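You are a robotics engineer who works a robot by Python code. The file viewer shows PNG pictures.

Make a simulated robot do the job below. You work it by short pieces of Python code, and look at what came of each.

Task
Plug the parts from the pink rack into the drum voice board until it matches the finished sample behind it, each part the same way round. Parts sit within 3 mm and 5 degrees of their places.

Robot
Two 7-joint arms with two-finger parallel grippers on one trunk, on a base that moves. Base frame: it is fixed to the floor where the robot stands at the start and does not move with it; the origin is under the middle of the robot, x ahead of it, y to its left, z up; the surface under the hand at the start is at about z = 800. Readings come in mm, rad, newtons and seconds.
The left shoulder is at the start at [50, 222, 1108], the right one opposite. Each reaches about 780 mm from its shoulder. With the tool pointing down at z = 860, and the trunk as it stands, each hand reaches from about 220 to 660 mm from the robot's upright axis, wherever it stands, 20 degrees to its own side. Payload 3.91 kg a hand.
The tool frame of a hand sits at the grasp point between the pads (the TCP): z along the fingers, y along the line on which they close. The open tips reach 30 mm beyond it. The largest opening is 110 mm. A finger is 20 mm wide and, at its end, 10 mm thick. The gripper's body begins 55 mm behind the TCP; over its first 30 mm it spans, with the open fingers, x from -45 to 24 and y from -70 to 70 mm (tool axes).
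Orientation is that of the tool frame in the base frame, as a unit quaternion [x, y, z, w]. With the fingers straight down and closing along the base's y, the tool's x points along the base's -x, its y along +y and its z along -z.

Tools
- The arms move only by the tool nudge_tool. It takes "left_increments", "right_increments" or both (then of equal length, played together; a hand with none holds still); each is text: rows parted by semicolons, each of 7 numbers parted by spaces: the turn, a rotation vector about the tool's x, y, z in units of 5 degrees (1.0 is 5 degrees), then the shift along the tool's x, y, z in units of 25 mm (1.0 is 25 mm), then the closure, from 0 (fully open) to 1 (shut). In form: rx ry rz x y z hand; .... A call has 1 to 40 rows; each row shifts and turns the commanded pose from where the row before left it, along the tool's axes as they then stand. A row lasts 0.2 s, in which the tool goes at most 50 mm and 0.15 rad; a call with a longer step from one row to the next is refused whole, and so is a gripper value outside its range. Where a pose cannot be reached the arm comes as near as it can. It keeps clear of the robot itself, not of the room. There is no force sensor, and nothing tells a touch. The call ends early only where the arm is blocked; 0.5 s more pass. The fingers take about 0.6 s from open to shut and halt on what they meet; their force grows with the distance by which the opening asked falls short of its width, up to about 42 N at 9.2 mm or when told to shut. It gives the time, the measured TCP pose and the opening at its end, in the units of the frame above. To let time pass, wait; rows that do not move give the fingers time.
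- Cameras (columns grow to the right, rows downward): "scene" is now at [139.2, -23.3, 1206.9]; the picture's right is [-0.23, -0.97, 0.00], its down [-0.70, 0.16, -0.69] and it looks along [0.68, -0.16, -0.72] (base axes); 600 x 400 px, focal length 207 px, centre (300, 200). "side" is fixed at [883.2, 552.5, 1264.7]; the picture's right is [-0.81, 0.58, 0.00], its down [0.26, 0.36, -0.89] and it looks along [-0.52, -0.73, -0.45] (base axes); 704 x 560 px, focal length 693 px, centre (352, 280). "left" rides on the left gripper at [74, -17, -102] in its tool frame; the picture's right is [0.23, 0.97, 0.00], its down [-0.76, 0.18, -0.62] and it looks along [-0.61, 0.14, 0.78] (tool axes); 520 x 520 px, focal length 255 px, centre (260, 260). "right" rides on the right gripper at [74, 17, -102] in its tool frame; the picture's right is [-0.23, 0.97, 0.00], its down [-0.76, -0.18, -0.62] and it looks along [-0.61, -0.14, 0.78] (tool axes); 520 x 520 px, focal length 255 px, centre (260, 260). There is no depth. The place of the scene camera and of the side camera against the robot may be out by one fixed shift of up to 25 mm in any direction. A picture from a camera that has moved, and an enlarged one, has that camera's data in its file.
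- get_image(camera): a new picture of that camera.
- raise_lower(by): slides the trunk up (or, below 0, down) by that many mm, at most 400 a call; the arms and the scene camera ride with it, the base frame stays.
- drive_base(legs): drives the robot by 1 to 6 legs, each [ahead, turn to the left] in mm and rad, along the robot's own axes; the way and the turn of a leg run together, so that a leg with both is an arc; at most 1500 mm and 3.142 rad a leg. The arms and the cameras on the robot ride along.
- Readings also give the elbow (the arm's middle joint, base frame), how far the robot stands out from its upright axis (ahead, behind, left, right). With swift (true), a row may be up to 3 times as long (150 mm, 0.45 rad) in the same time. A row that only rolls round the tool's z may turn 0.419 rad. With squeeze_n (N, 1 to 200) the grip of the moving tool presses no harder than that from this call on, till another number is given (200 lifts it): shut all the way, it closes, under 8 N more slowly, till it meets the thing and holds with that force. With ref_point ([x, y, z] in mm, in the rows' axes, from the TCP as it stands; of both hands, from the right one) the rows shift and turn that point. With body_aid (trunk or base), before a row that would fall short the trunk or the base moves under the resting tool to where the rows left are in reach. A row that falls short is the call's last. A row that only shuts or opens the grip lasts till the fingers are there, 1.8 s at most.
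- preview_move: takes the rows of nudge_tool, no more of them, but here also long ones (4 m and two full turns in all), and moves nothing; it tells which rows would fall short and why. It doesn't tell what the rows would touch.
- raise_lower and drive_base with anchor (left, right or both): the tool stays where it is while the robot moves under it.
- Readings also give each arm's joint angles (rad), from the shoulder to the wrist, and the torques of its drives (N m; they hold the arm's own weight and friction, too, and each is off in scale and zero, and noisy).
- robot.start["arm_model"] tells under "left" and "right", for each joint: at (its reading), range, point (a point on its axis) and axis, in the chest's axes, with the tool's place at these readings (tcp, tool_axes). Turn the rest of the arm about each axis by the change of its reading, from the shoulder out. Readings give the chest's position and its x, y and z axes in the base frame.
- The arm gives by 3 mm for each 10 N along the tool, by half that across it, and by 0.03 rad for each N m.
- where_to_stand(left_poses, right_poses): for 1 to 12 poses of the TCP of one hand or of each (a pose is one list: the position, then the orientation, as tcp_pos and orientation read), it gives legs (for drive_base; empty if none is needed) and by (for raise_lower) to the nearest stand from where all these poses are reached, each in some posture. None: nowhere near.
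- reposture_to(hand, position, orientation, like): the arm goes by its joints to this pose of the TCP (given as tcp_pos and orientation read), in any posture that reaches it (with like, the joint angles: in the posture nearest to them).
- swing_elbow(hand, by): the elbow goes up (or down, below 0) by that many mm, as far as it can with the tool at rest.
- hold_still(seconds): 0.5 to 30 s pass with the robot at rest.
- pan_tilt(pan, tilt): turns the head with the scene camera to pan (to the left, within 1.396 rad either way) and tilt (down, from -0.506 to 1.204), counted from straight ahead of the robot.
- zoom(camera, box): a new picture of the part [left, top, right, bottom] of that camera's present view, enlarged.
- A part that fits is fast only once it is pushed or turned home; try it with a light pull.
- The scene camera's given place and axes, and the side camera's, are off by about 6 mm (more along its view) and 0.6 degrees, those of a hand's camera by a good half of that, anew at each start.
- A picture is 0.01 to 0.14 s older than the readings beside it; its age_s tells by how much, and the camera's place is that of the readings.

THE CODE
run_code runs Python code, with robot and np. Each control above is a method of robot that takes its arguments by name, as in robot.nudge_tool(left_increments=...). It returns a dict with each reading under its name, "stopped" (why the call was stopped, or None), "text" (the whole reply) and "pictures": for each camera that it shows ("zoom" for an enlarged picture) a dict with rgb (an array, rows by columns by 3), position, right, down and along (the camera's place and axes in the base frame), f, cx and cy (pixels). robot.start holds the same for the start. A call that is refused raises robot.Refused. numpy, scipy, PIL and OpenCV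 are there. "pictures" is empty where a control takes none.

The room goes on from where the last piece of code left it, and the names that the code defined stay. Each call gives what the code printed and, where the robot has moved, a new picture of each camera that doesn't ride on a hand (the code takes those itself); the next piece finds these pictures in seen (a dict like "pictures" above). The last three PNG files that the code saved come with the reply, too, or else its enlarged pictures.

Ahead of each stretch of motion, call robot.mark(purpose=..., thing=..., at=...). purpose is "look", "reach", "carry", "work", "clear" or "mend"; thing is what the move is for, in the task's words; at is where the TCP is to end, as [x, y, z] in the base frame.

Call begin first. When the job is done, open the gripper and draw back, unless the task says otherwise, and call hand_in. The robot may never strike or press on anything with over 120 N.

Request:
begin()

```text
The code runs in /workdir/runs/start0.
time: 0.0
left_tcp_pos: [403.2, 30.9, 1054.1]
left_orientation: [0.0, 1.0, 0.0, 0.001]
left_width: 110.0
left_joint angles: [1.81, 0.339, -1.414, 1.669, -1.318, 1.778, -1.768]
left_joint torques: [13.48, 0.15, 6.37, -1.52, 0.08, 0.0, 0.02]
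left_elbow: [327.9, 301.7, 1180.2]
right_tcp_pos: [365.7, -288.6, 1123.2]
right_orientation: [0.0, 1.0, 0.0, 0.0]
right_width: 109.9
right_joint angles: [-0.316, 2.248, 0.672, 1.857, -0.885, 1.611, -2.503]
right_joint torques: [6.72, 5.56, 3.79, -4.34, 0.01, 0.01, 0.04]
right_elbow: [125.1, -447.1, 1289.6]
trunk travel left (down, up): [-350.0, 132.0]
robot x, y, heading: [2.7, -3.6, 0.002]
stands out: [447.0, 293.0, 362.0, 521.0]
chest position: [-1.1, -0.0, 1107.9]
chest axes: [[1.0, 0.0, 0.0], [0.0, 1.0, 0.0], [0.0, 0.0, 1.0]]
head pan, tilt: [-0.23, 0.803]
at 0 s; pictures: scene, side
```

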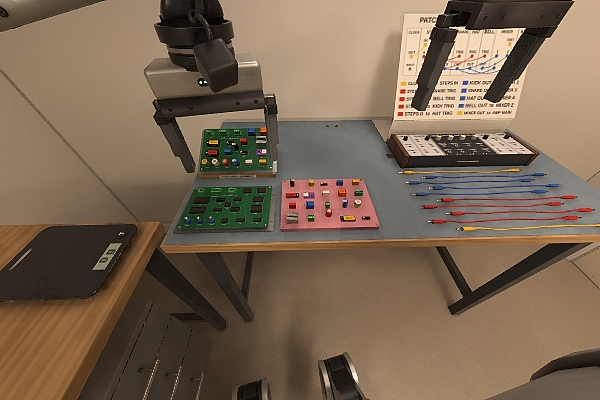

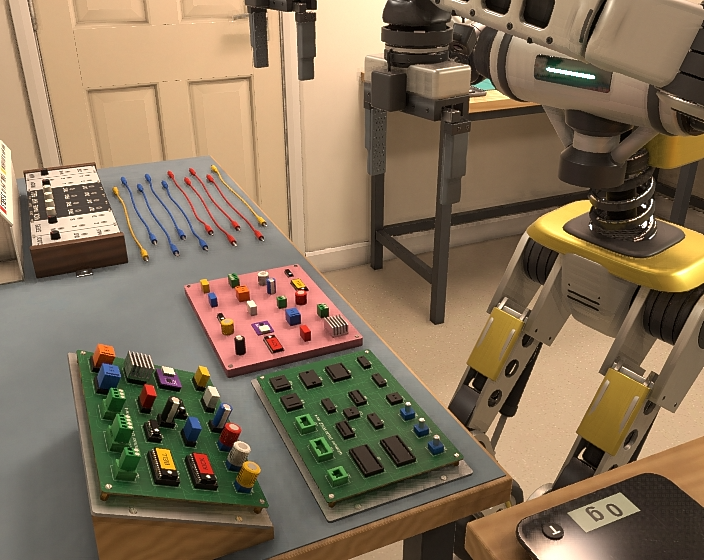

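```python
from PIL import Image
import json
def save(p,name):
    Image.fromarray(p['rgb']).save(name)
print(robot.start.keys())
print(robot.start['text'])
print(robot.start['arm_model'])
for k,p in robot.start['pictures'].items():
    print(k,{a:b for a,b in p.items() if a!='rgb'})
r=robot.zoom(camera='side',box=[60,330,290,540]); save(r['pictures']['zoom'],'a.png'); Z1=r['pictures']['zoom']
r=robot.zoom(camera='side',box=[240,330,480,530]); save(r['pictures']['zoom'],'b.png'); Z2=r['pictures']['zoom']
r=robot.zoom(camera='side',box=[175,240,375,390]); save(r['pictures']['zoom'],'c.png'); Z3=r['pictures']['zoom']
print(r['text'])
print({a:b for a,b in Z3.items() if a!='rgb'},Z3['rgb'].shape)
```

```text
dict_keys(['stopped', 'text', 'time', 'left_tcp_pos', 'left_orientation', 'left_width', 'left_joint angles', 'left_joint torques', 'left_elbow', 'right_tcp_pos', 'right_orientation', 'right_width', 'right_joint angles', 'right_joint torques', 'right_elbow', 'trunk travel left (down, up)', 'robot x, y, heading', 'stands out', 'chest position', 'chest axes', 'head pan, tilt', 'pictures', 'arm_model'])
time: 0.0
left_tcp_pos: [403.2, 30.9, 1054.1]
left_orientation: [0.0, 1.0, 0.0, 0.001]
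left_width: 110.0
left_joint angles: [1.81, 0.339, -1.414, 1.669, -1.318, 1.778, -1.768]
left_joint torques: [13.48, 0.15, 6.37, -1.52, 0.08, 0.0, 0.02]
left_elbow: [327.9, 301.7, 1180.2]
right_tcp_pos: [365.7, -288.6, 1123.2]
right_orientation: [0.0, 1.0, 0.0, 0.0]
right_width: 109.9
right_joint angles: [-0.316, 2.248, 0.672, 1.857, -0.885, 1.611, -2.503]
right_joint torques: [6.72, 5.56, 3.79, -4.34, 0.01, 0.01, 0.04]
right_elbow: [125.1, -447.1, 1289.6]
trunk travel left (down, up): [-350.0, 132.0]
robot x, y, heading: [2.7, -3.6, 0.002]
stands out: [447.0, 293.0, 362.0, 521.0]
chest position: [-1.1, -0.0, 1107.9]
chest axes: [[1.0, 0.0, 0.0], [0.0, 1.0, 0.0], [0.0, 0.0, 1.0]]
head pan, tilt: [-0.23, 0.803]
{'left': {'at': [1.80956, 0.33894, -1.41389, 1.66871, -1.31825, 1.77849, -1.76802], 'range': [[-1.15192, 2.96706], [-0.40143, 2.56563], [-2.56563, 2.56563], [0.03491, 2.51327], [-2.86234, 2.86234], [-2.00713, 2.00713], [-3.00197, 3.00197]], 'point': [[50.0, 157.8, 0.0], [50.0, 222.2, 0.0], [131.8, 251.9, 19.9], [328.3, 302.6, 71.0], [364.8, 218.9, 94.9], [402.2, 31.0, 135.3], [402.2, 31.0, 80.3]], 'axis': [[0.0, -1.0, 0.0], [-0.2365, 0.0, 0.9716], [-0.9163, -0.3325, -0.223], [0.2841, -0.1473, -0.9474], [-0.1913, 0.9596, -0.2065], [0.9807, 0.1955, -0.0001], [0.0001, 0.0003, 1.0]], 'slides': [False, False, False, False, False, False, False], 'tcp': [402.2, 31.0, -54.7], 'tool_axes': [[-1.0, 0.0006, 0.0001], [0.0006, 1.0, -0.0003], [-0.0001, -0.0003, -1.0]]}, 'right': {'at': [-0.31678, 2.24798, 0.67213, 1.8572, -0.88558, 1.61094, -2.50315], 'range': [[-1.15192, 2.96706], [-0.40143, 2.56563], [-2.56563, 2.56563], [0.03491, 2.51327], [-2.86234, 2.86234], [-2.00713, 2.00713], [-3.00197, 3.00197]], 'point': [[50.0, -157.8, 0.0], [50.0, -222.2, 0.0], [67.4, -291.8, 53.2],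 [126.0, -446.4, 181.5], [208.8, -404.3, 197.9], [366.1, -287.9, 205.8], [366.1, -287.9, 150.8]], 'axis': [[0.0, -1.0, 0.0], [-0.9503, 0.0, 0.3114], [0.1951, -0.7794, 0.5954], [-0.4018, 0.4903, 0.7734], [0.8031, 0.5944, 0.0404], [-0.5949, 0.8038, -0.0003], [0.0005, -0.0001, -1.0]], 'slides': [False, False, False, False, False, False, False], 'tcp': [366.2, -288.0, 15.8], 'tool_axes': [[-1.0, 0.0013, -0.0005], [0.0013, 1.0, -0.0001], [0.0005, -0.0001, -1.0]]}}
scene {'position': array([ 139.2,  -23.3, 1206.9]), 'right': array([-0.2284, -0.9736,  0.    ]), 'down': array([-0.7009,  0.1644, -0.6941]), 'along': array([ 0.6757, -0.1585, -0.7199]), 'f': 206.8, 'cx': 300.0, 'cy': 200.0, 'age_s': 0.038}
right {'position': array([ 289.9, -269.6, 1225.5]), 'right': array([ 2.294e-01,  9.733e-01, -6.000e-04]), 'down': array([ 0.7615, -0.1791,  0.623 ]), 'along': array([ 0.6062, -0.1433, -0.7822]), 'f': 255.4, 'cx': 260.0, 'cy': 260.0, 'age_s': 0.023}
left {'position': array([ 328.5,   13.6, 1153.5]), 'right': array([-0.2252,  0.9743, -0.0017]), 'down': array([0.7625, 0.1774, 0.6222]), 'along': array([ 0.6065,  0.1389, -0.7829]), 'f': 255.4, 'cx': 260.0, 'cy': 260.0, 'age_s': 0.023}
side {'position': array([ 883.2,  552.5, 1264.7]), 'right': array([-0.8111,  0.585 ,  0.    ]), 'down': array([ 0.262 ,  0.3632, -0.8941]), 'along': array([-0.523 , -0.7252, -0.4478]), 'f': 693.1, 'cx': 352.0, 'cy': 280.0, 'age_s': 0.099}
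3.52 times; it has an f, cx and cy of its own
{'position': array([ 883.2,  552.5, 1264.7]), 'right': array([-0.8111,  0.585 ,  0.    ]), 'down': array([ 0.262 ,  0.3632, -0.8941]), 'along': array([-0.523 , -0.7252, -0.4478]), 'f': 2439.7, 'cx': 623.0, 'cy': 156.8, 'age_s': 0.099} (560, 704, 3)
at 0 s; pictures: a.png, b.png, c.png
```

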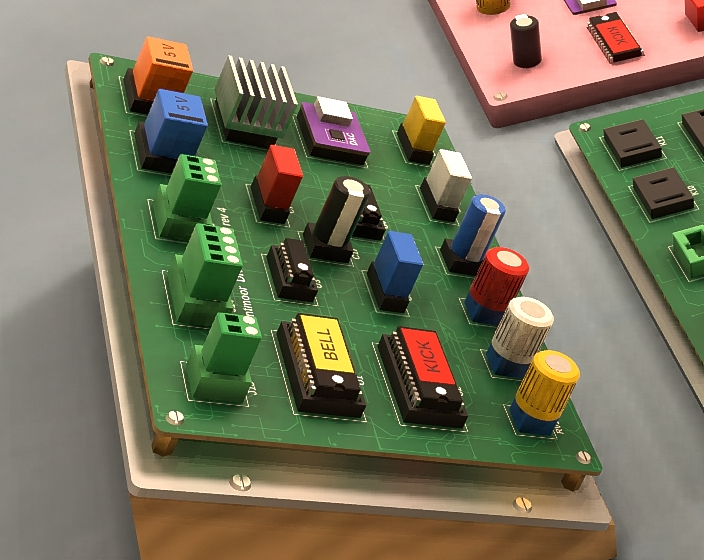

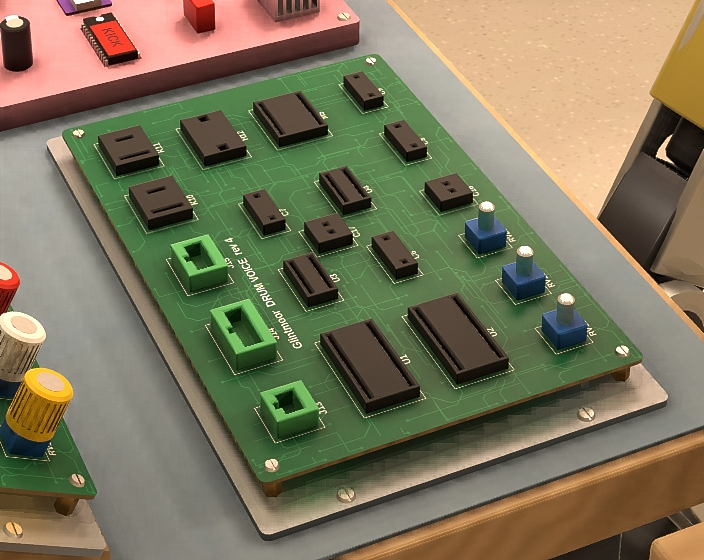

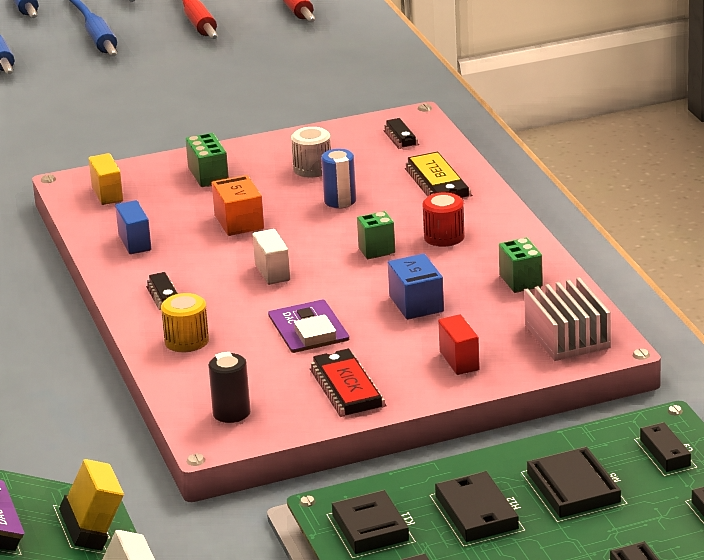

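```python
r=robot.get_image(camera='left'); L0=r['pictures']['left']; save(L0,'a.png')
r=robot.get_image(camera='right'); R0=r['pictures']['right']; save(R0,'b.png')
r=robot.zoom(camera='scene',box=[165,110,395,245]); save(r['pictures']['zoom'],'c.png'); Z4=r['pictures']['zoom']
print(r['text'])
```

```text
2.61 times; it has an f, cx and cy of its own
at 0 s; pictures: a.png, b.png, c.png
```

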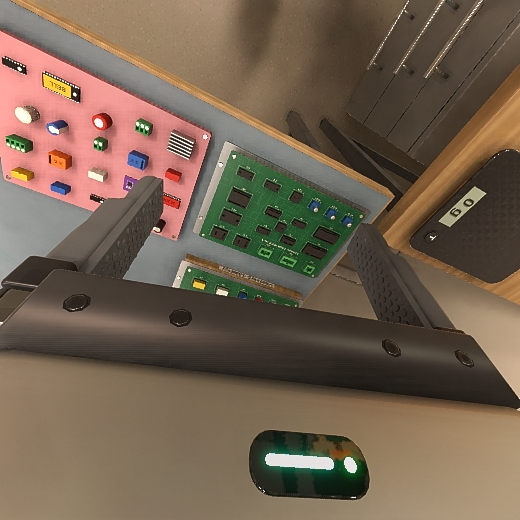

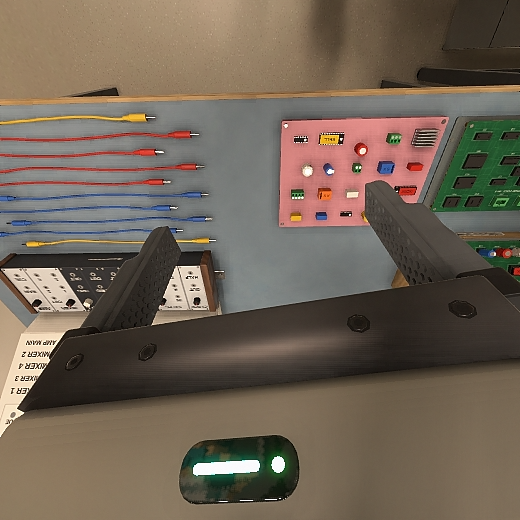

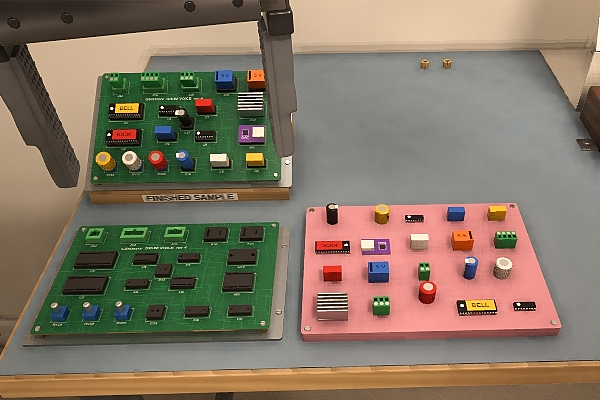

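```python
def zoom(cam,box,name=None):
    r=robot.zoom(camera=cam,box=[int(b) for b in box]); p=r['pictures']['zoom']
    if name: save(p,name)
    return p
def up(p,name,k=2):
    im=Image.fromarray(p['rgb']); im.resize((im.width*k,im.height*k),Image.LANCZOS).save(name)
S1=zoom('scene',[190,120,290,187]); up(S1,'a.png')
S2=zoom('scene',[172,175,282,245]); up(S2,'b.png')
S3=zoom('scene',[278,170,384,240]); up(S3,'c.png')
for p in (S1,S2,S3): print({a:b for a,b in p.items() if a!='rgb'},p['rgb'].shape)
```

```text
{'position': array([ 139.2,  -23.3, 1206.9]), 'right': array([-0.2284, -0.9736,  0.    ]), 'down': array([-0.7009,  0.1644, -0.6941]), 'along': array([ 0.6757, -0.1585, -0.7199]), 'f': 1234.6, 'cx': 658.2, 'cy': 477.6, 'age_s': 0.038} (400, 600, 3)
{'position': array([ 139.2,  -23.3, 1206.9]), 'right': array([-0.2284, -0.9736,  0.    ]), 'down': array([-0.7009,  0.1644, -0.6941]), 'along': array([ 0.6757, -0.1585, -0.7199]), 'f': 1128.0, 'cx': 698.2, 'cy': 145.5, 'age_s': 0.038} (400, 600, 3)
{'position': array([ 139.2,  -23.3, 1206.9]), 'right': array([-0.2284, -0.9736,  0.    ]), 'down': array([-0.7009,  0.1644, -0.6941]), 'along': array([ 0.6757, -0.1585, -0.7199]), 'f': 1170.5, 'cx': 124.5, 'cy': 171.7, 'age_s': 0.038} (400, 600, 3)
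at 0 s; pictures: a.png, b.png, c.png
```

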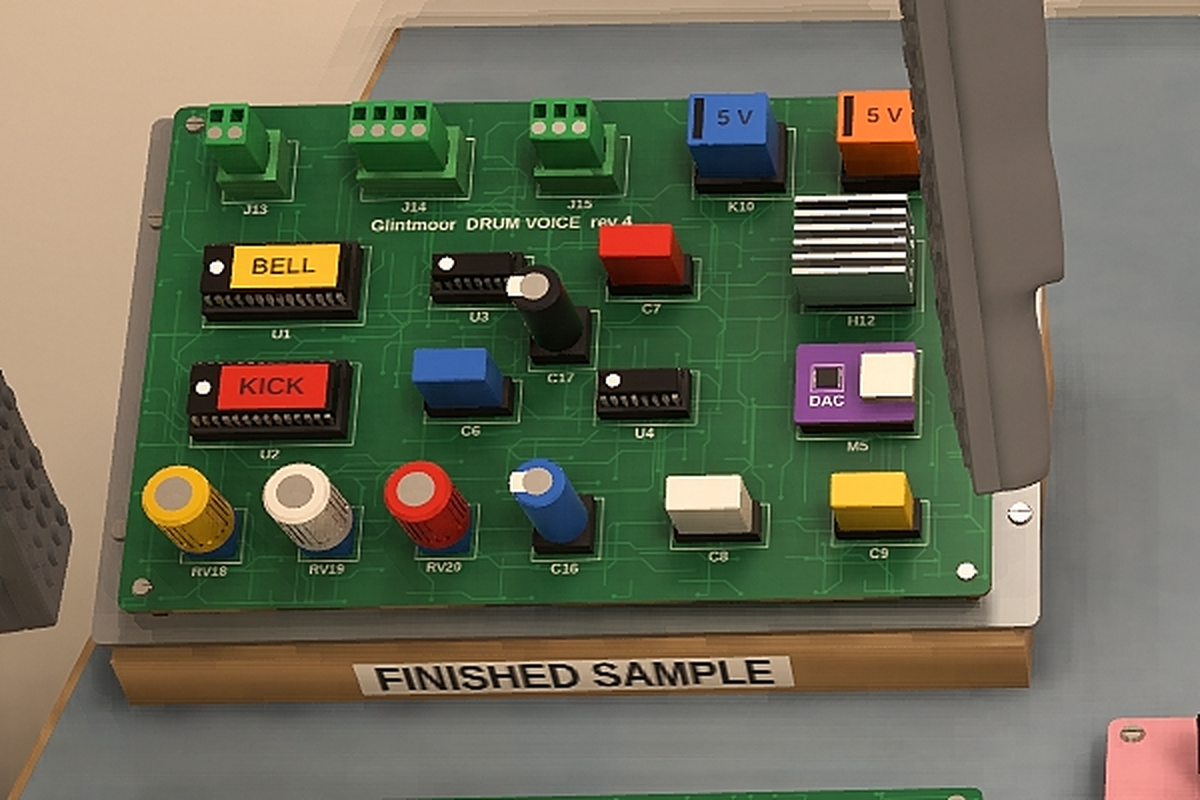

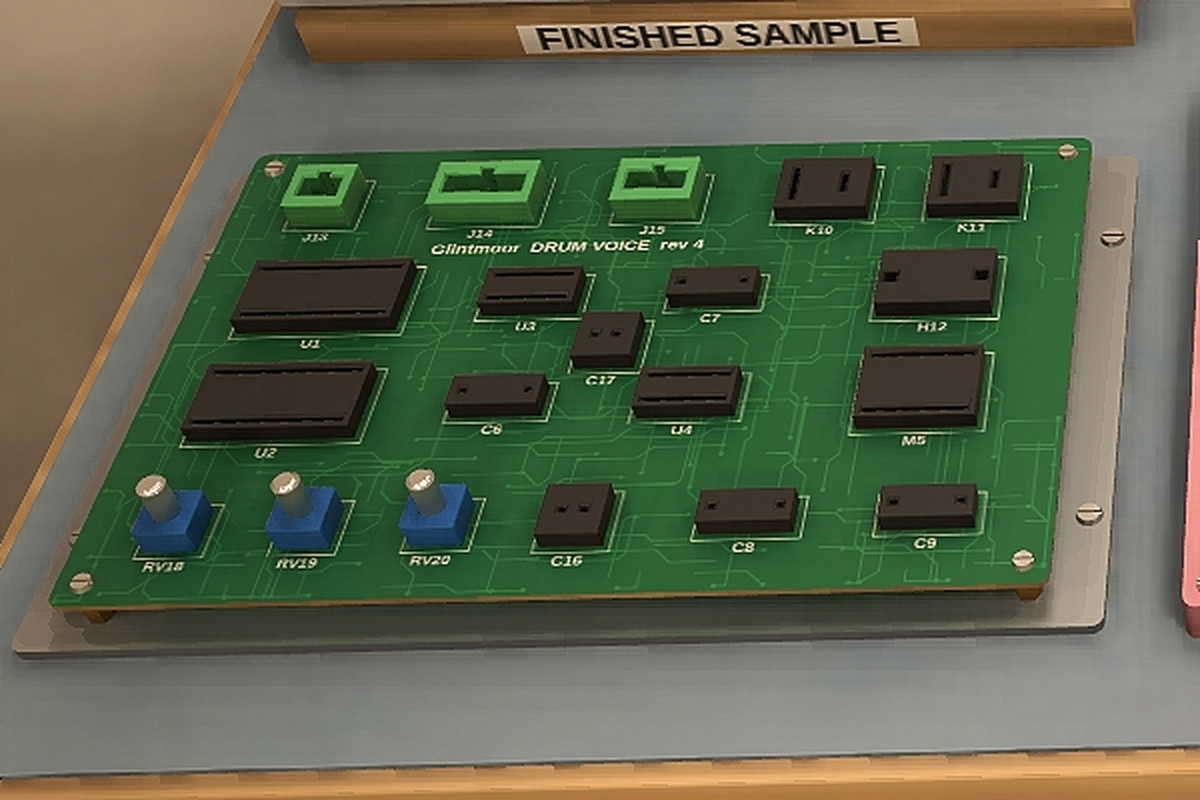

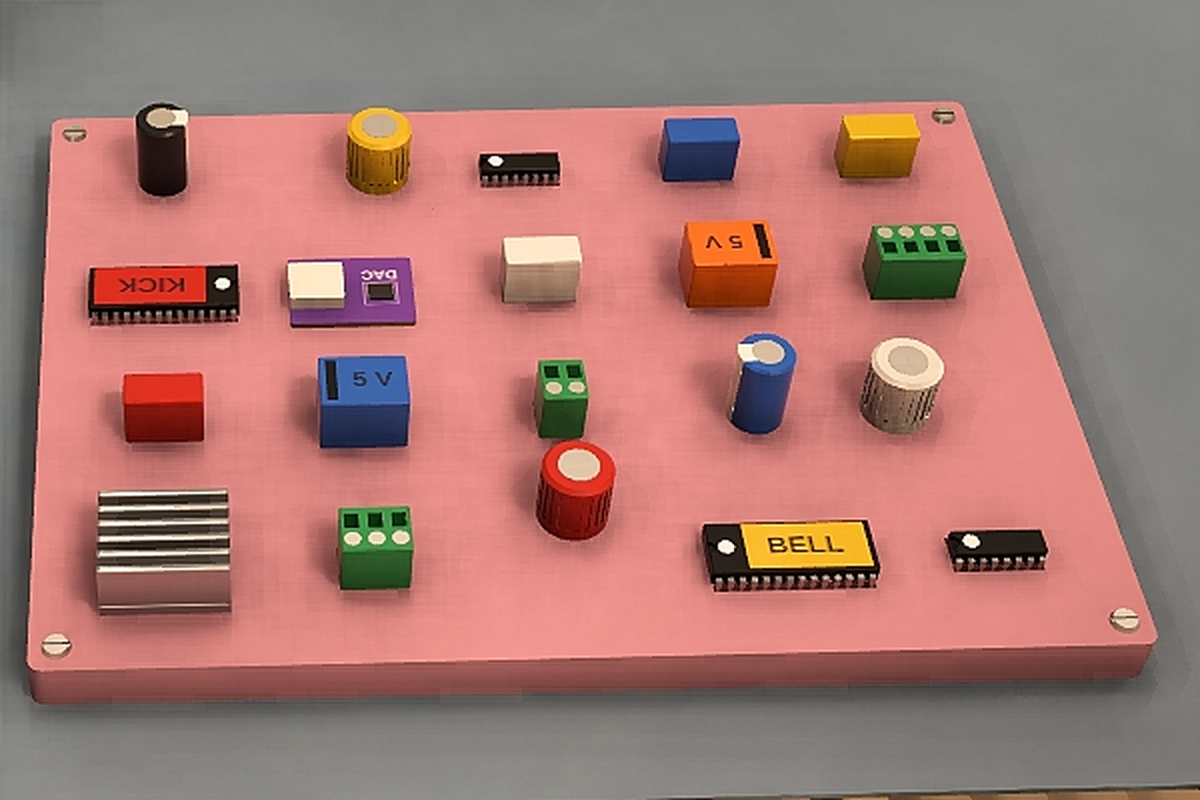

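```python
import time, cv2, pickle
def mosaic(cam,box,k=6):
    # virtual picture at k times, of the box
    W={'scene':(600,400),'side':(704,560),'left':(520,520),'right':(520,520)}[cam]
    f0={'scene':206.8,'side':693.1,'left':255.4,'right':255.4}[cam]
    tw,th=int(W[0]/k),int(W[1]/k)
    l,t,rr,b=box
    out=np.zeros((int((b-t)*k),int((rr-l)*k),3),np.uint8)
    F=f0*k; CX=(W[0]/2-l)*k; CY=(W[1]/2-t)*k
    y=t
    while y<b:
        x=l
        yy=min(y,W[1]-th)
        while x<rr:
            xx=min(x,W[0]-tw)
            p=zoom(cam,[xx,yy,xx+tw,yy+th])
            s=F/p['f']
            # pixel-centre convention: continuous coord = index+0.5
            M=np.array([[s,0,CX-s*p['cx']+0.5*s-0.5],[0,s,CY-s*p['cy']+0.5*s-0.5]])
            w=cv2.warpAffine(p['rgb'],M,(out.shape[1],out.shape[0]),flags=cv2.INTER_CUBIC,borderMode=cv2.BORDER_REPLICATE)
            m=cv2.warpAffine(np.ones(p['rgb'].shape[:2],np.uint8),M,(out.shape[1],out.shape[0]),flags=cv2.INTER_NEAREST)
            out[m>0]=w[m>0]
            x+=tw-2
        y+=th-2
    q={a:p[a] for a in ('position','right','down','along')}
    q.update(rgb=out,f=F,cx=CX,cy=CY,cam=cam)
    return q
t0=time.time()
ML=mosaic('left',[0,20,380,310]); save(ML,'a.png')
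MR=mosaic('right',[270,105,520,285]); save(MR,'b.png')
print(time.time()-t0)
print(robot.get_image(camera='left')['text'])
```

```text
19.809961080551147
taken
at 0 s; pictures: b.png
```

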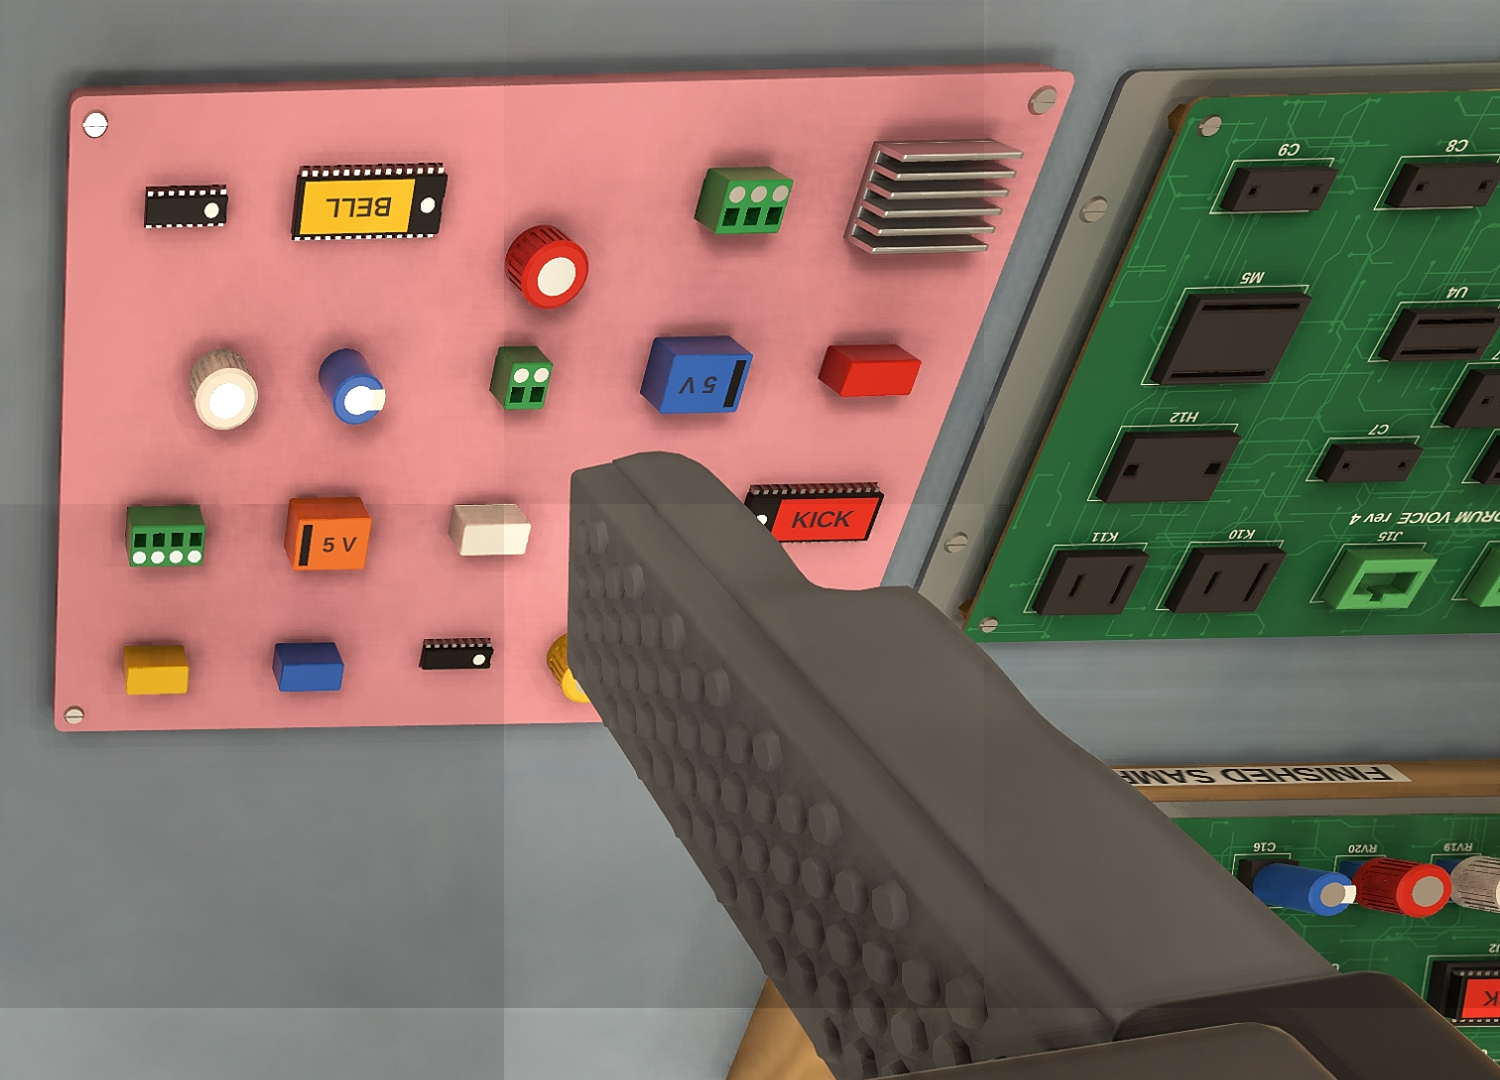

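View /workdir/runs/start0/a.png

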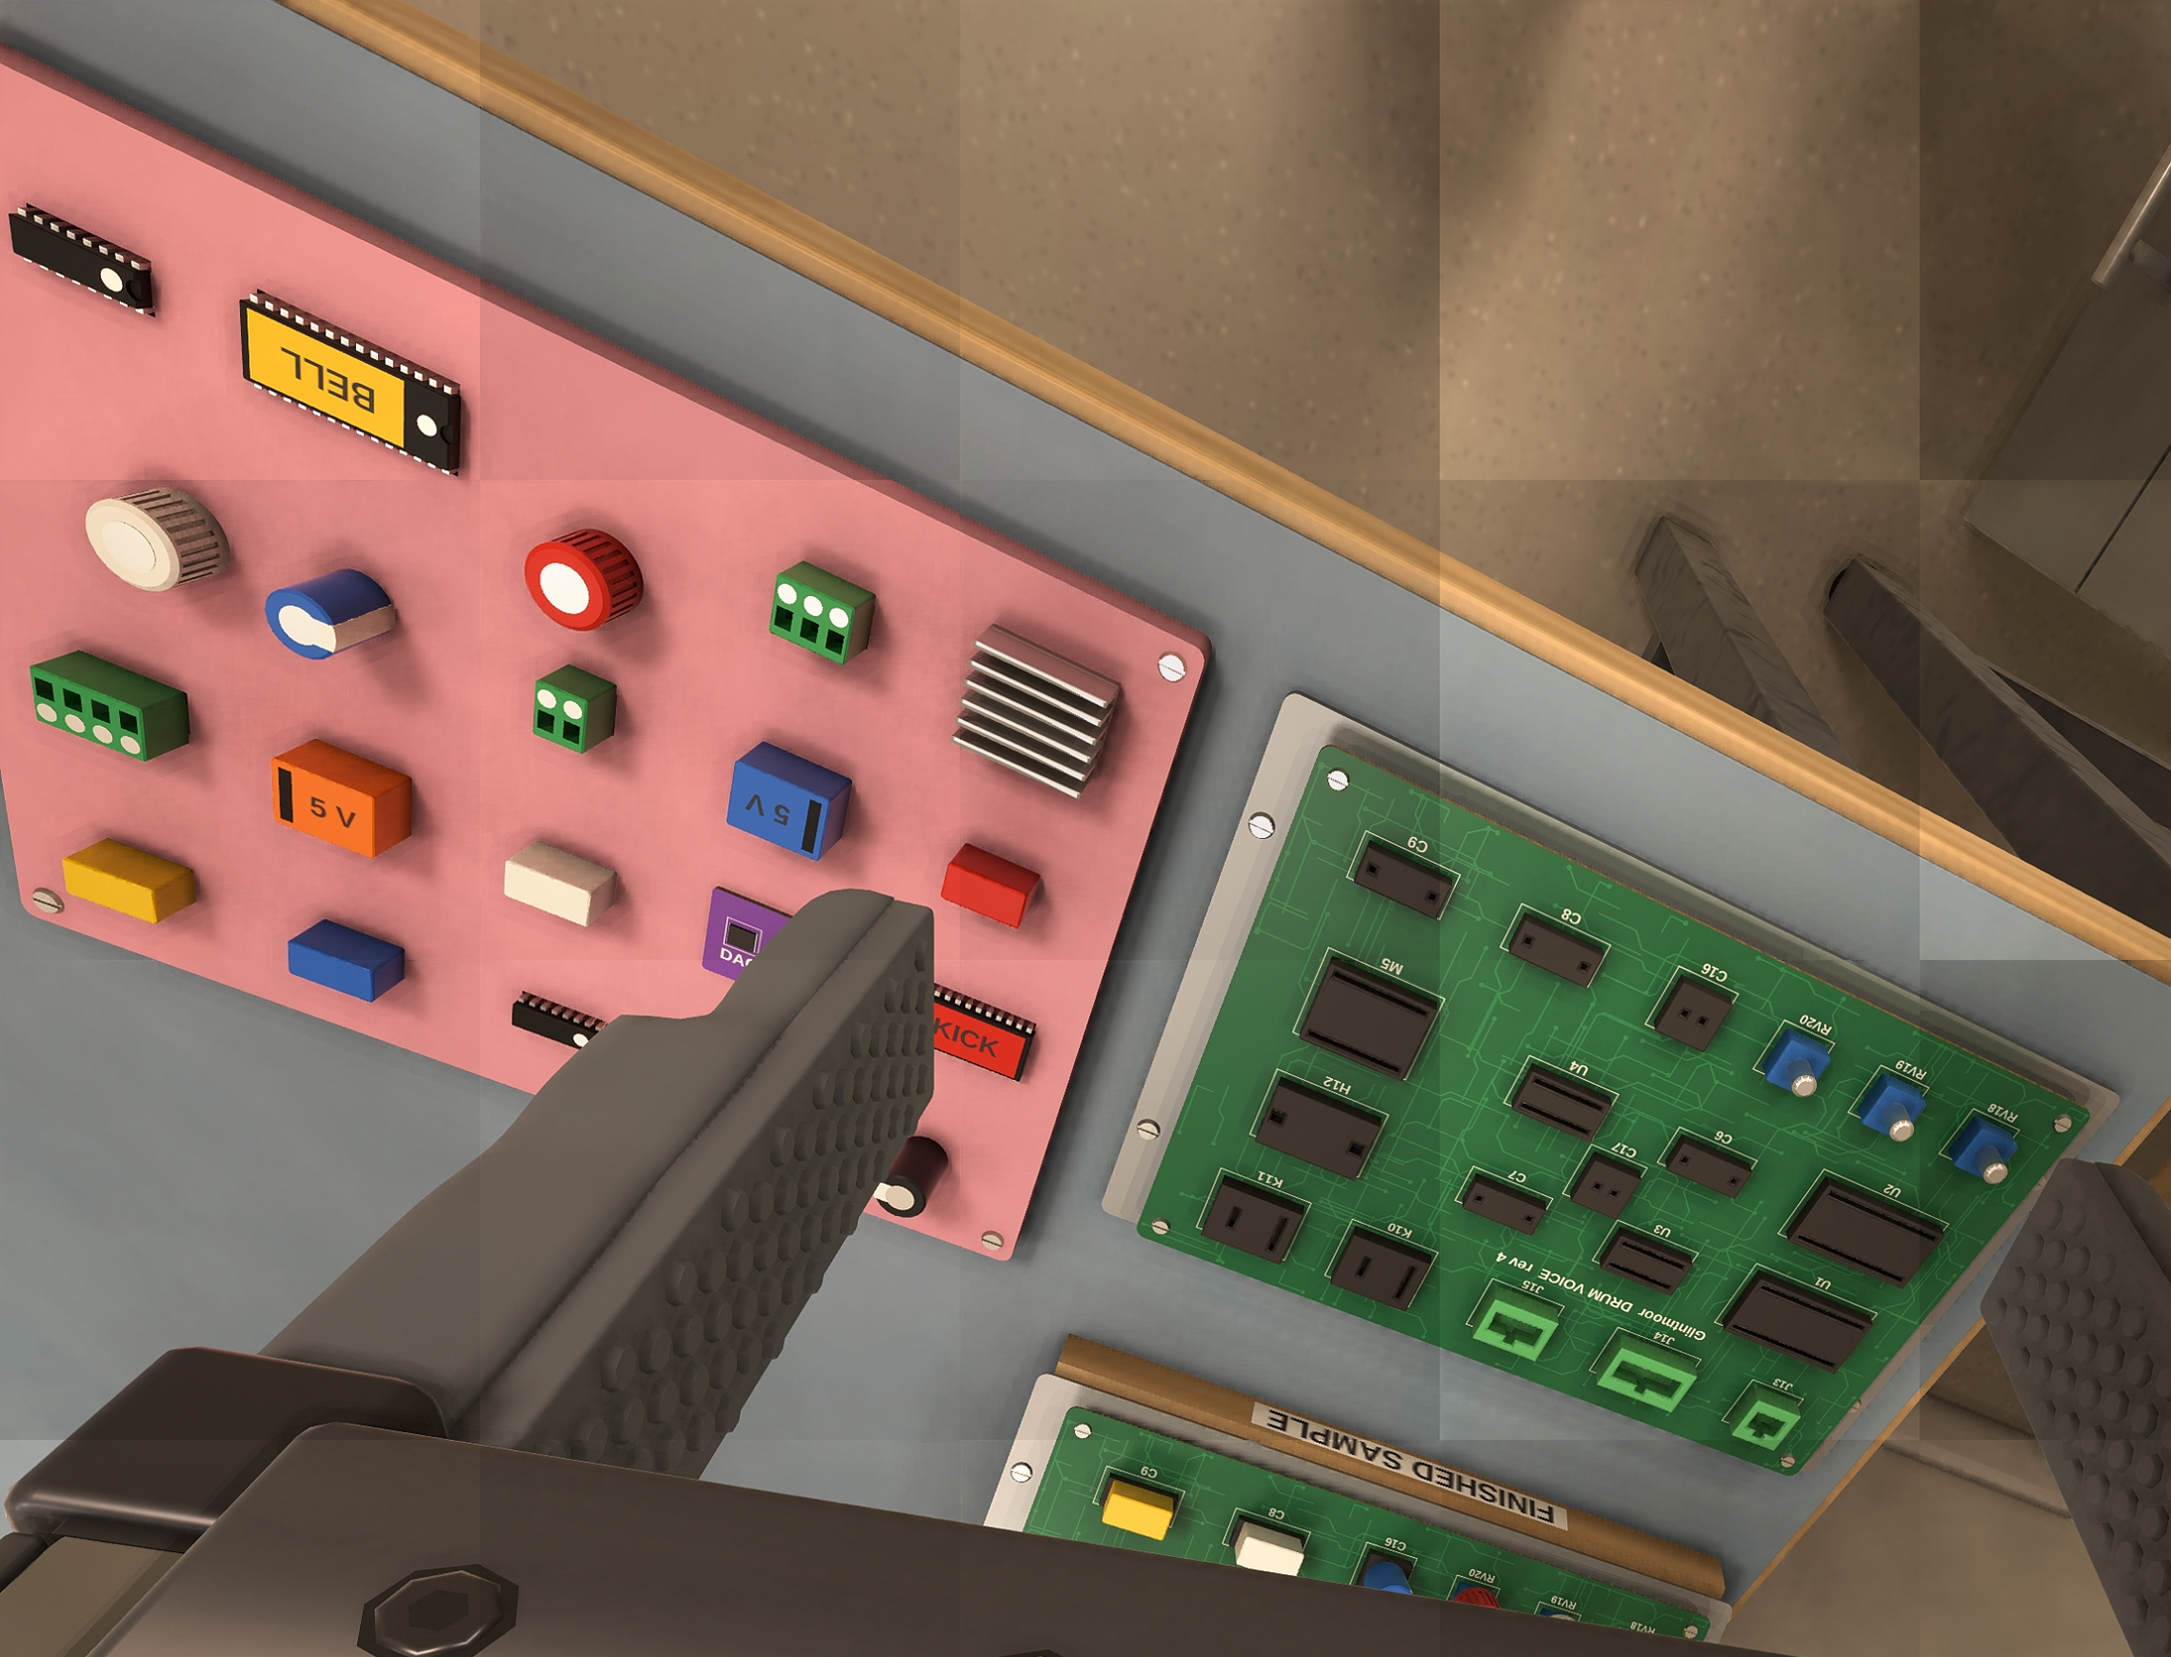

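```python
MS=mosaic('scene',[165,115,390,245]); save(MS,'ms.png')
MD=mosaic('side',[60,250,480,530],k=4); save(MD,'md.png')
print(MS['rgb'].shape,MD['rgb'].shape)
for M in (ML,MR,MS,MD): print({a:b for a,b in M.items() if a!='rgb'})
```

```text
(780, 1350, 3) (1120, 1680, 3)
{'position': array([ 328.5,   13.6, 1153.5]), 'right': array([-0.2252,  0.9743, -0.0017]), 'down': array([0.7625, 0.1774, 0.6222]), 'along': array([ 0.6065,  0.1389, -0.7829]), 'f': 1532.4, 'cx': 1560.0, 'cy': 1440.0, 'cam': 'left'}
{'position': array([ 289.9, -269.6, 1225.5]), 'right': array([ 2.294e-01,  9.733e-01, -6.000e-04]), 'down': array([ 0.7615, -0.1791,  0.623 ]), 'along': array([ 0.6062, -0.1433, -0.7822]), 'f': 1532.4, 'cx': -60.0, 'cy': 930.0, 'cam': 'right'}
{'position': array([ 139.2,  -23.3, 1206.9]), 'right': array([-0.2284, -0.9736,  0.    ]), 'down': array([-0.7009,  0.1644, -0.6941]), 'along': array([ 0.6757, -0.1585, -0.7199]), 'f': 1240.8000000000002, 'cx': 810.0, 'cy': 510.0, 'cam': 'scene'}
{'position': array([ 883.2,  552.5, 1264.7]), 'right': array([-0.8111,  0.585 ,  0.    ]), 'down': array([ 0.262 ,  0.3632, -0.8941]), 'along': array([-0.523 , -0.7252, -0.4478]), 'f': 2772.4, 'cx': 1168.0, 'cy': 120.0, 'cam': 'side'}
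at 0 s; pictures: ms.png, md.png
```

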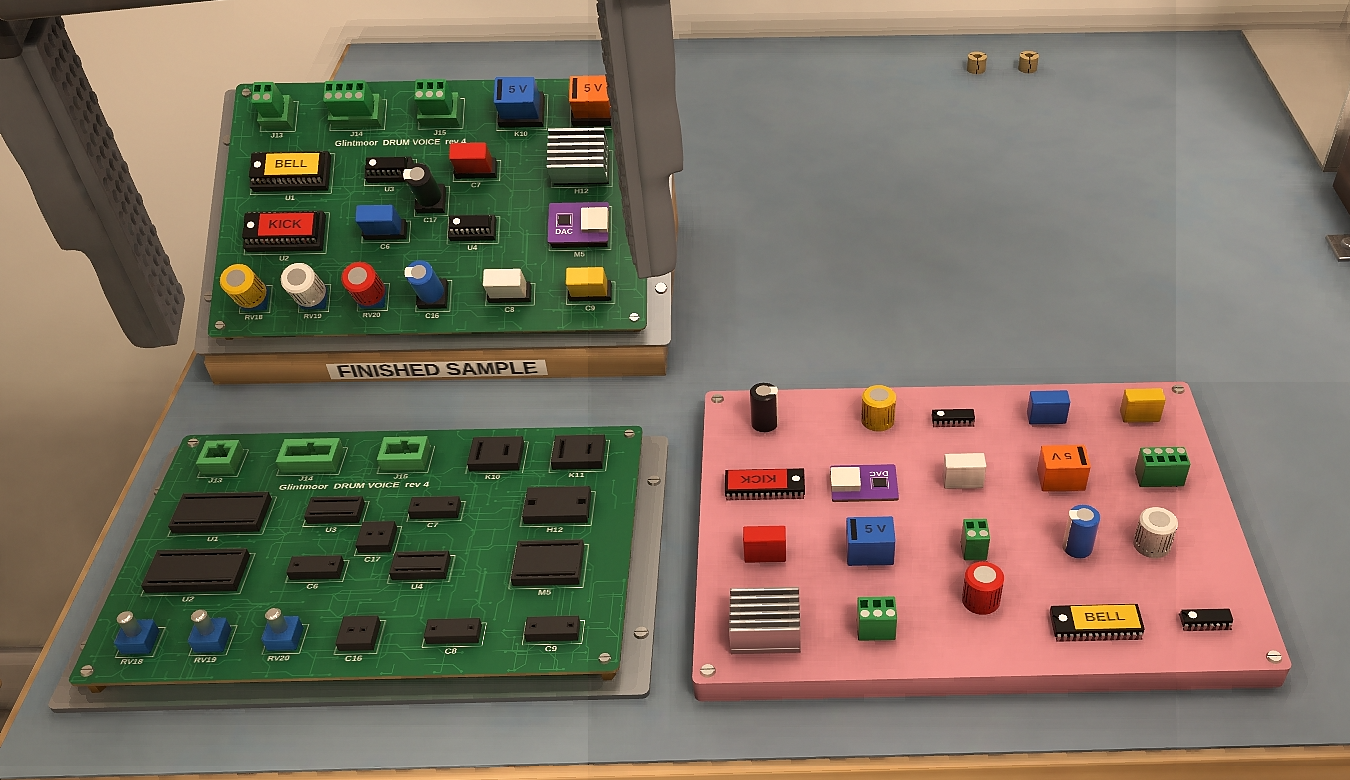

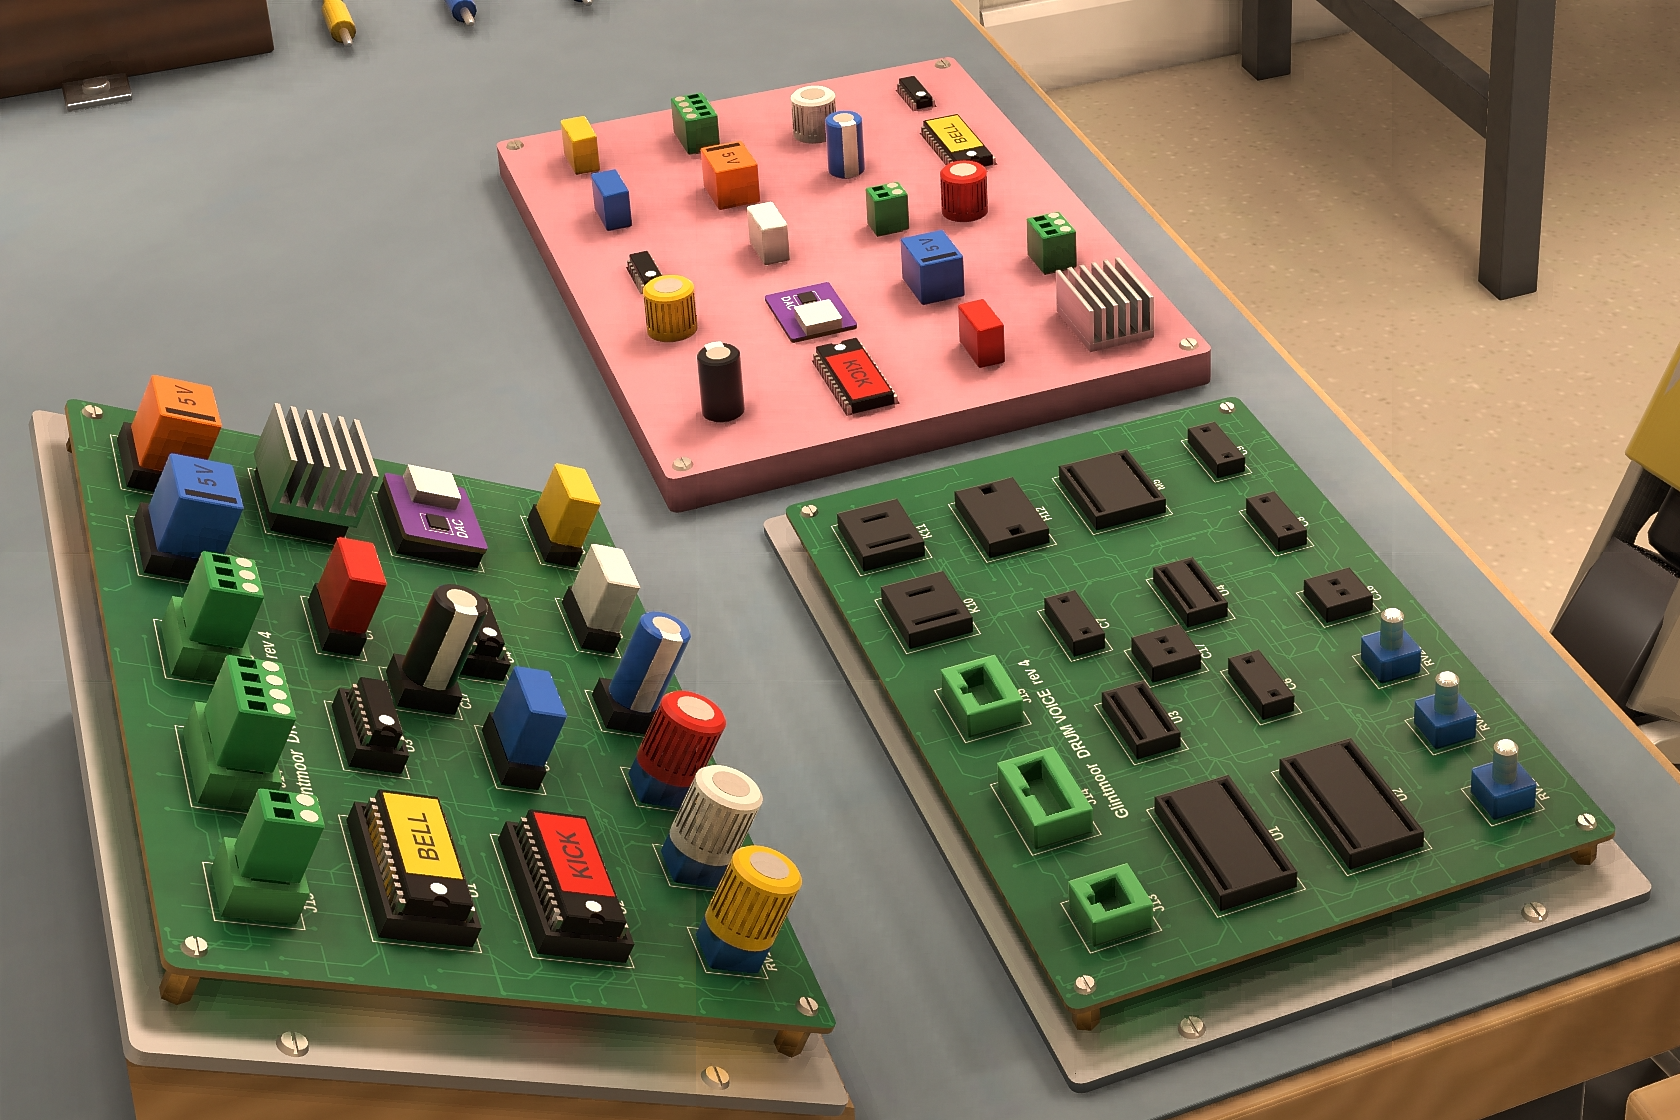

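```python
from scipy.optimize import least_squares
from scipy.spatial.transform import Rotation as Rot
np.set_printoptions(precision=2,suppress=True,linewidth=160)
def camR(p):
    R=np.array([p['right'],p['down'],p['along']]).T
    u,s,vt=np.linalg.svd(R); return u@vt
def proj(p,X):
    X=np.atleast_2d(X); c=(X-p['position'])@camR(p)
    return np.stack([p['f']*c[:,0]/c[:,2]+p['cx'],p['f']*c[:,1]/c[:,2]+p['cy']],1)
def ray(p,uv):
    d=camR(p)@np.array([(uv[0]-p['cx'])/p['f'],(uv[1]-p['cy'])/p['f'],1.]); return d/np.linalg.norm(d)
def onz(p,uv,z):
    d=ray(p,uv); return p['position']+d*(z-p['position'][2])/d[2]
def tri(obs):
    A=np.zeros((3,3));b=np.zeros(3)
    for p,uv in obs:
        d=ray(p,uv);P=np.eye(3)-np.outer(d,d);A+=P;b+=P@p['position']
    return np.linalg.solve(A,b)
def adj(p,d):
    q=dict(p); R=camR(p); R2=R@Rot.from_rotvec(d[3:]).as_matrix()
    q['position']=p['position']+R@d[:3]; q['right'],q['down'],q['along']=R2.T
    return q
k=2280/2202
OBS={'S':dict(rBL=(717.5,398.5),rBR=(1178,389),rFL=(708,669.5),rFR=(1274.5,656),bBL=(193,441),bBR=(629,433),bFL=(87,670.5),bFR=(605,657.5),
 bell=(1062.5,618),sa=(1193,615),sb=(941,413),kick=(796,478),kr=(984.5,574),kw=(1158,518),ky=(879,394),v18=(125,617),v19=(199,615.5),v20=(274,614),sFR=(634.5,317),sFL=(219.5,325),sBL=(246,92)),
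'D':dict(rBL=(682.5,463),rBR=(514.5,144.5),rFL=(1188.5,343.5),rFR=(942,63),bBL=(1085,983),bBR=(810,510),bFL=(1586,820),bFR=(1227,406),
 bell=(972,154),sa=(921,94),sb=(650,273),kick=(839,347),kr=(963,170),kw=(813,94),ky=(669,286),v18=(1505,746),v19=(1447,678),v20=(1392,614),sFL=(808,1004),sBL=(196,944)),
'L':{a:(b[0]*k,b[1]*k) for a,b in dict(rFL=(1188,677),rBL=(1006,1257),rBR=(48,912),bFR=(1357,790),bBR=(1177,1243),bFL=(2092,1139),bBL=(1813,1481),bell=(433,431),sa=(113,284),kr=(572,597),kw=(131,552),v18=(2024,1189),v19=(1929,1146),v20=(1830,1101),sFR=(1098,1450),sFL=(1715,1654)).items()},
'R':dict(rFR=(95,124.5),rFL=(1043,100),rBR=(74,715),bFR=(1210,126),bBR=(989,624.5),bell=(427.5,205),sa=(211.5,210.5),sb=(479,659.5),kick=(762,519),kr=(556,276),kw=(226,400))}
CAM0={'S':MS,'D':MD,'L':ML,'R':MR}
names=sorted(OBS['S'])
X0=np.array([tri([(CAM0[c],OBS[c][n]) for c in OBS if n in OBS[c]]) for n in names])
sig={'S':[15]*3+[0.007]*3,'D':[15]*3+[0.007]*3,'L':[2]*3+[0.004]*3,'R':[2]*3+[0.004]*3}
def res(x):
    X=x[24:].reshape(-1,3); out=[]
    for i,c in enumerate('SDLR'):
        p=adj(CAM0[c],x[6*i:6*i+6]); out+=list(x[6*i:6*i+6]/sig[c])
        for n,uv in OBS[c].items(): out+=list((proj(p,X[names.index(n)])[0]-uv)/0.6)
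    return np.array(out)
s=least_squares(res,np.r_[np.zeros(24),X0.ravel()],x_scale='jac')
print(np.sqrt(np.mean(s.fun**2)),np.abs(s.fun).max())
CAM={}
for i,c in enumerate('SDLR'):
    CAM[c]=adj(CAM0[c],s.x[6*i:6*i+6]); print(c,s.x[6*i:6*i+3],np.degrees(s.x[6*i+3:6*i+6]),CAM[c]['position']-CAM0[c]['position'])
PT=dict(zip(names,s.x[24:].reshape(-1,3)))
for n in names: print(n,PT[n])
for a,b in (('rFL','rFR'),('rBL','rBR'),('rFL','rBL'),('rFR','rBR'),('bFL','bFR'),('bBL','bBR'),('bFL','bBL'),('bFR','bBR'),('sFL','sFR'),('sFL','sBL')):
    d=PT[b]-PT[a]; print(a,b,np.linalg.norm(d),np.degrees(np.arctan2(d[1],d[0])),d[2])
```

```text
0.6362008208361773 2.2970782899445417
S [-15.37   8.28 -15.3 ] [-0.16  0.3   0.37] [-12.63  18.75   5.26]
D [21.25 -4.75  0.53] [-0.01  0.36  0.24] [-18.76  10.33   4.01]
L [-0.    0.07 -0.78] [-0.32  0.19 -0.22] [-0.42 -0.1   0.65]
R [-0.18  0.31  1.29] [ 0.24 -0.24 -0.05] [ 0.98 -0.42 -0.82]
bBL [603.43 174.41 818.78]
bBR [561.37 -23.   818.93]
bFL [475.52 201.6  818.95]
bFR [433.68   4.2  819.28]
bell [ 408.25 -177.53  821.16]
kick [511.55 -91.19 821.32]
kr [ 428.62 -150.37  832.58]
kw [ 440.25 -231.89  832.34]
ky [ 545.02 -138.95  832.45]
rBL [578.05 -68.19 816.99]
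rBR [ 531.61 -287.18  816.96]
rFL [419.53 -34.25 817.4 ]
rFR [ 372.9  -253.33  817.51]
sBL [778.18 137.13 898.98]
sFL [665.3  161.27 837.86]
sFR [624.04 -36.3  837.24]
sa [ 397.4  -229.    821.21]
sb [ 537.9  -167.84  821.26]
v18 [485.78 183.12 834.19]
v19 [479.82 155.15 834.22]
v20 [473.85 127.   834.26]
rFL rFR 223.98882740092483 -102.01697567282258 0.10806908643485258
rBL rBR 223.8615220653852 -101.9733591836816 -0.03389704633468682
rFL rBL 162.11249743703044 -12.084633049662356 -0.413143142137983
rFR rBR 162.28323489558596 -12.03960069342512 -0.5551092749075224
bFL bFR 201.7890163891409 -101.96696411024291 0.3264911596007778
bBL bBR 201.83950592666213 -102.02819963352354 0.15676836132161043
bFL bBL 130.77262688640226 -12.001317563237418 -0.17264134521383312
bFR bBR 130.5572838493651 -12.023570615426232 -0.3423641434930005
sFL sFR 201.83841640826765 -101.79709341138859 -0.6189385577231405
sFL sBL 130.60949865653419 -12.074065819418276 61.11867191285944
at 0 s; pictures: none, as the robot has not moved
```

```python
def res2(x):
    X=x[24:].reshape(-1,3); P=dict(zip(names,X)); out=list(res(x))
    for g in (('rFL','rFR','rBL','rBR'),('bFL','bFR','bBL','bBR'),('v18','v19','v20'),('sFL','sFR'),('bell','sa','sb','kick'),('kr','kw','ky')):
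        z=np.array([P[n][2] for n in g]); out+=list((z-z.mean())/0.05)
    return np.array(out)
s=least_squares(res2,s.x,x_scale='jac')
print(np.sqrt(np.mean(s.fun**2)),np.abs(s.fun).max())
for i,c in enumerate('SDLR'):
    CAM[c]=adj(CAM0[c],s.x[6*i:6*i+6]); print(c,s.x[6*i:6*i+3],np.degrees(s.x[6*i+3:6*i+6]),CAM[c]['position']-CAM0[c]['position'])
PT=dict(zip(names,s.x[24:].reshape(-1,3)))
O=np.mean([PT[n] for n in ('bFL','bFR','bBL','bBR')],0); print(O)
d=PT['rFR']+PT['rBR']+PT['bFR']+PT['bBR']-PT['rFL']-PT['rBL']-PT['bFL']-PT['bBL']
yawW=np.arctan2(d[1],d[0]); print(np.degrees(yawW))
RW=Rot.from_rotvec([0,0,yawW]).as_matrix(); OW=np.array([O[0],O[1],0])
def toW(X): return (np.asarray(X)-OW)@RW
def toB(W): return np.asarray(W)@RW.T+OW
for n in names: print(n,toW(PT[n]))
# cameras in the work frame
def camW(p):
    q=dict(p); q['position']=toW(p['position'])
    for a in ('right','down','along'): q[a]=np.asarray(p[a])@RW
    return q
CW={c:camW(CAM[c]) for c in CAM}
def ortho(p,box,z,s=6,grid=10):
    u0,v0,u1,v1=box
    U,V=np.meshgrid(u0+(np.arange(int((u1-u0)*s))+.5)/s,v1-(np.arange(int((v1-v0)*s))+.5)/s)
    uv=proj(p,np.stack([U.ravel(),V.ravel(),np.full(U.size,z)],1)).astype(np.float32)-0.5
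    im=cv2.remap(p['rgb'],uv[:,0].reshape(U.shape),uv[:,1].reshape(U.shape),cv2.INTER_CUBIC)
    if grid:
        for u in np.arange(np.ceil(u0/grid)*grid,u1,grid):
            x=int(round((u-u0)*s-.5)); cv2.line(im,(x,0),(x,8),(255,255,0),1); cv2.putText(im,'%d'%u,(x-10,20),0,0.35,(255,255,0),1)
            for v in np.arange(np.ceil(v0/grid)*grid,v1,grid):
                y=int(round((v1-v)*s-.5)); cv2.drawMarker(im,(x,y),(0,255,255),0,5,1)
        for v in np.arange(np.ceil(v0/grid)*grid,v1,grid):
            y=int(round((v1-v)*s-.5)); cv2.putText(im,'%d'%v,(2,y+4),0,0.35,(255,255,0),1)
    return im
def sv(im,n): Image.fromarray(im).save(n)
sv(ortho(CW['L'],(-110,-75,110,75),823),'a.png')
sv(ortho(CW['D'],(-110,-75,110,75),823),'b.png')
```

```text
0.6310188712128839 2.292632839561672
S [-15.17   8.56 -15.3 ] [-0.09  0.27  0.39] [-12.88  18.6    5.07]
D [21.58 -5.2   0.02] [-0.05  0.32  0.32] [-18.88  10.72   4.64]
L [-0.02  0.24 -0.84] [-0.38  0.18 -0.23] [-0.32 -0.1   0.8 ]
R [-0.21  0.14  1.36] [ 0.16 -0.24 -0.05] [ 0.88 -0.42 -0.98]
[519.07  89.36 819.02]
-101.99734375203583
bBL [-100.98   65.4   819.01]
bBR [101.04  65.3  819.02]
bFL [-101.01  -65.42  819.01]
bFR [100.95 -65.29 819.03]
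bell [284.1  -52.46 821.22]
kick [178.14  30.73 821.25]
kr [253.32 -38.14 832.48]
kw [330.62  -9.86 832.47]
ky [217.95  73.38 832.48]
rBL [141.76  90.99 817.21]
rBR [365.7   91.03 817.2 ]
rFL [141.54 -71.15 817.22]
rFR [365.64 -71.21 817.22]
sBL [-100.82  243.99  899.49]
sFL [-100.97  128.64  838.15]
sFR [101.05 128.69 838.15]
sa [336.73 -52.37 821.23]
sb [247.67  72.45 821.25]
v18 [-85.05 -51.54 834.22]
v19 [-56.43 -51.56 834.22]
v20 [-27.64 -51.54 834.23]
at 0 s; pictures: a.png, b.png
```

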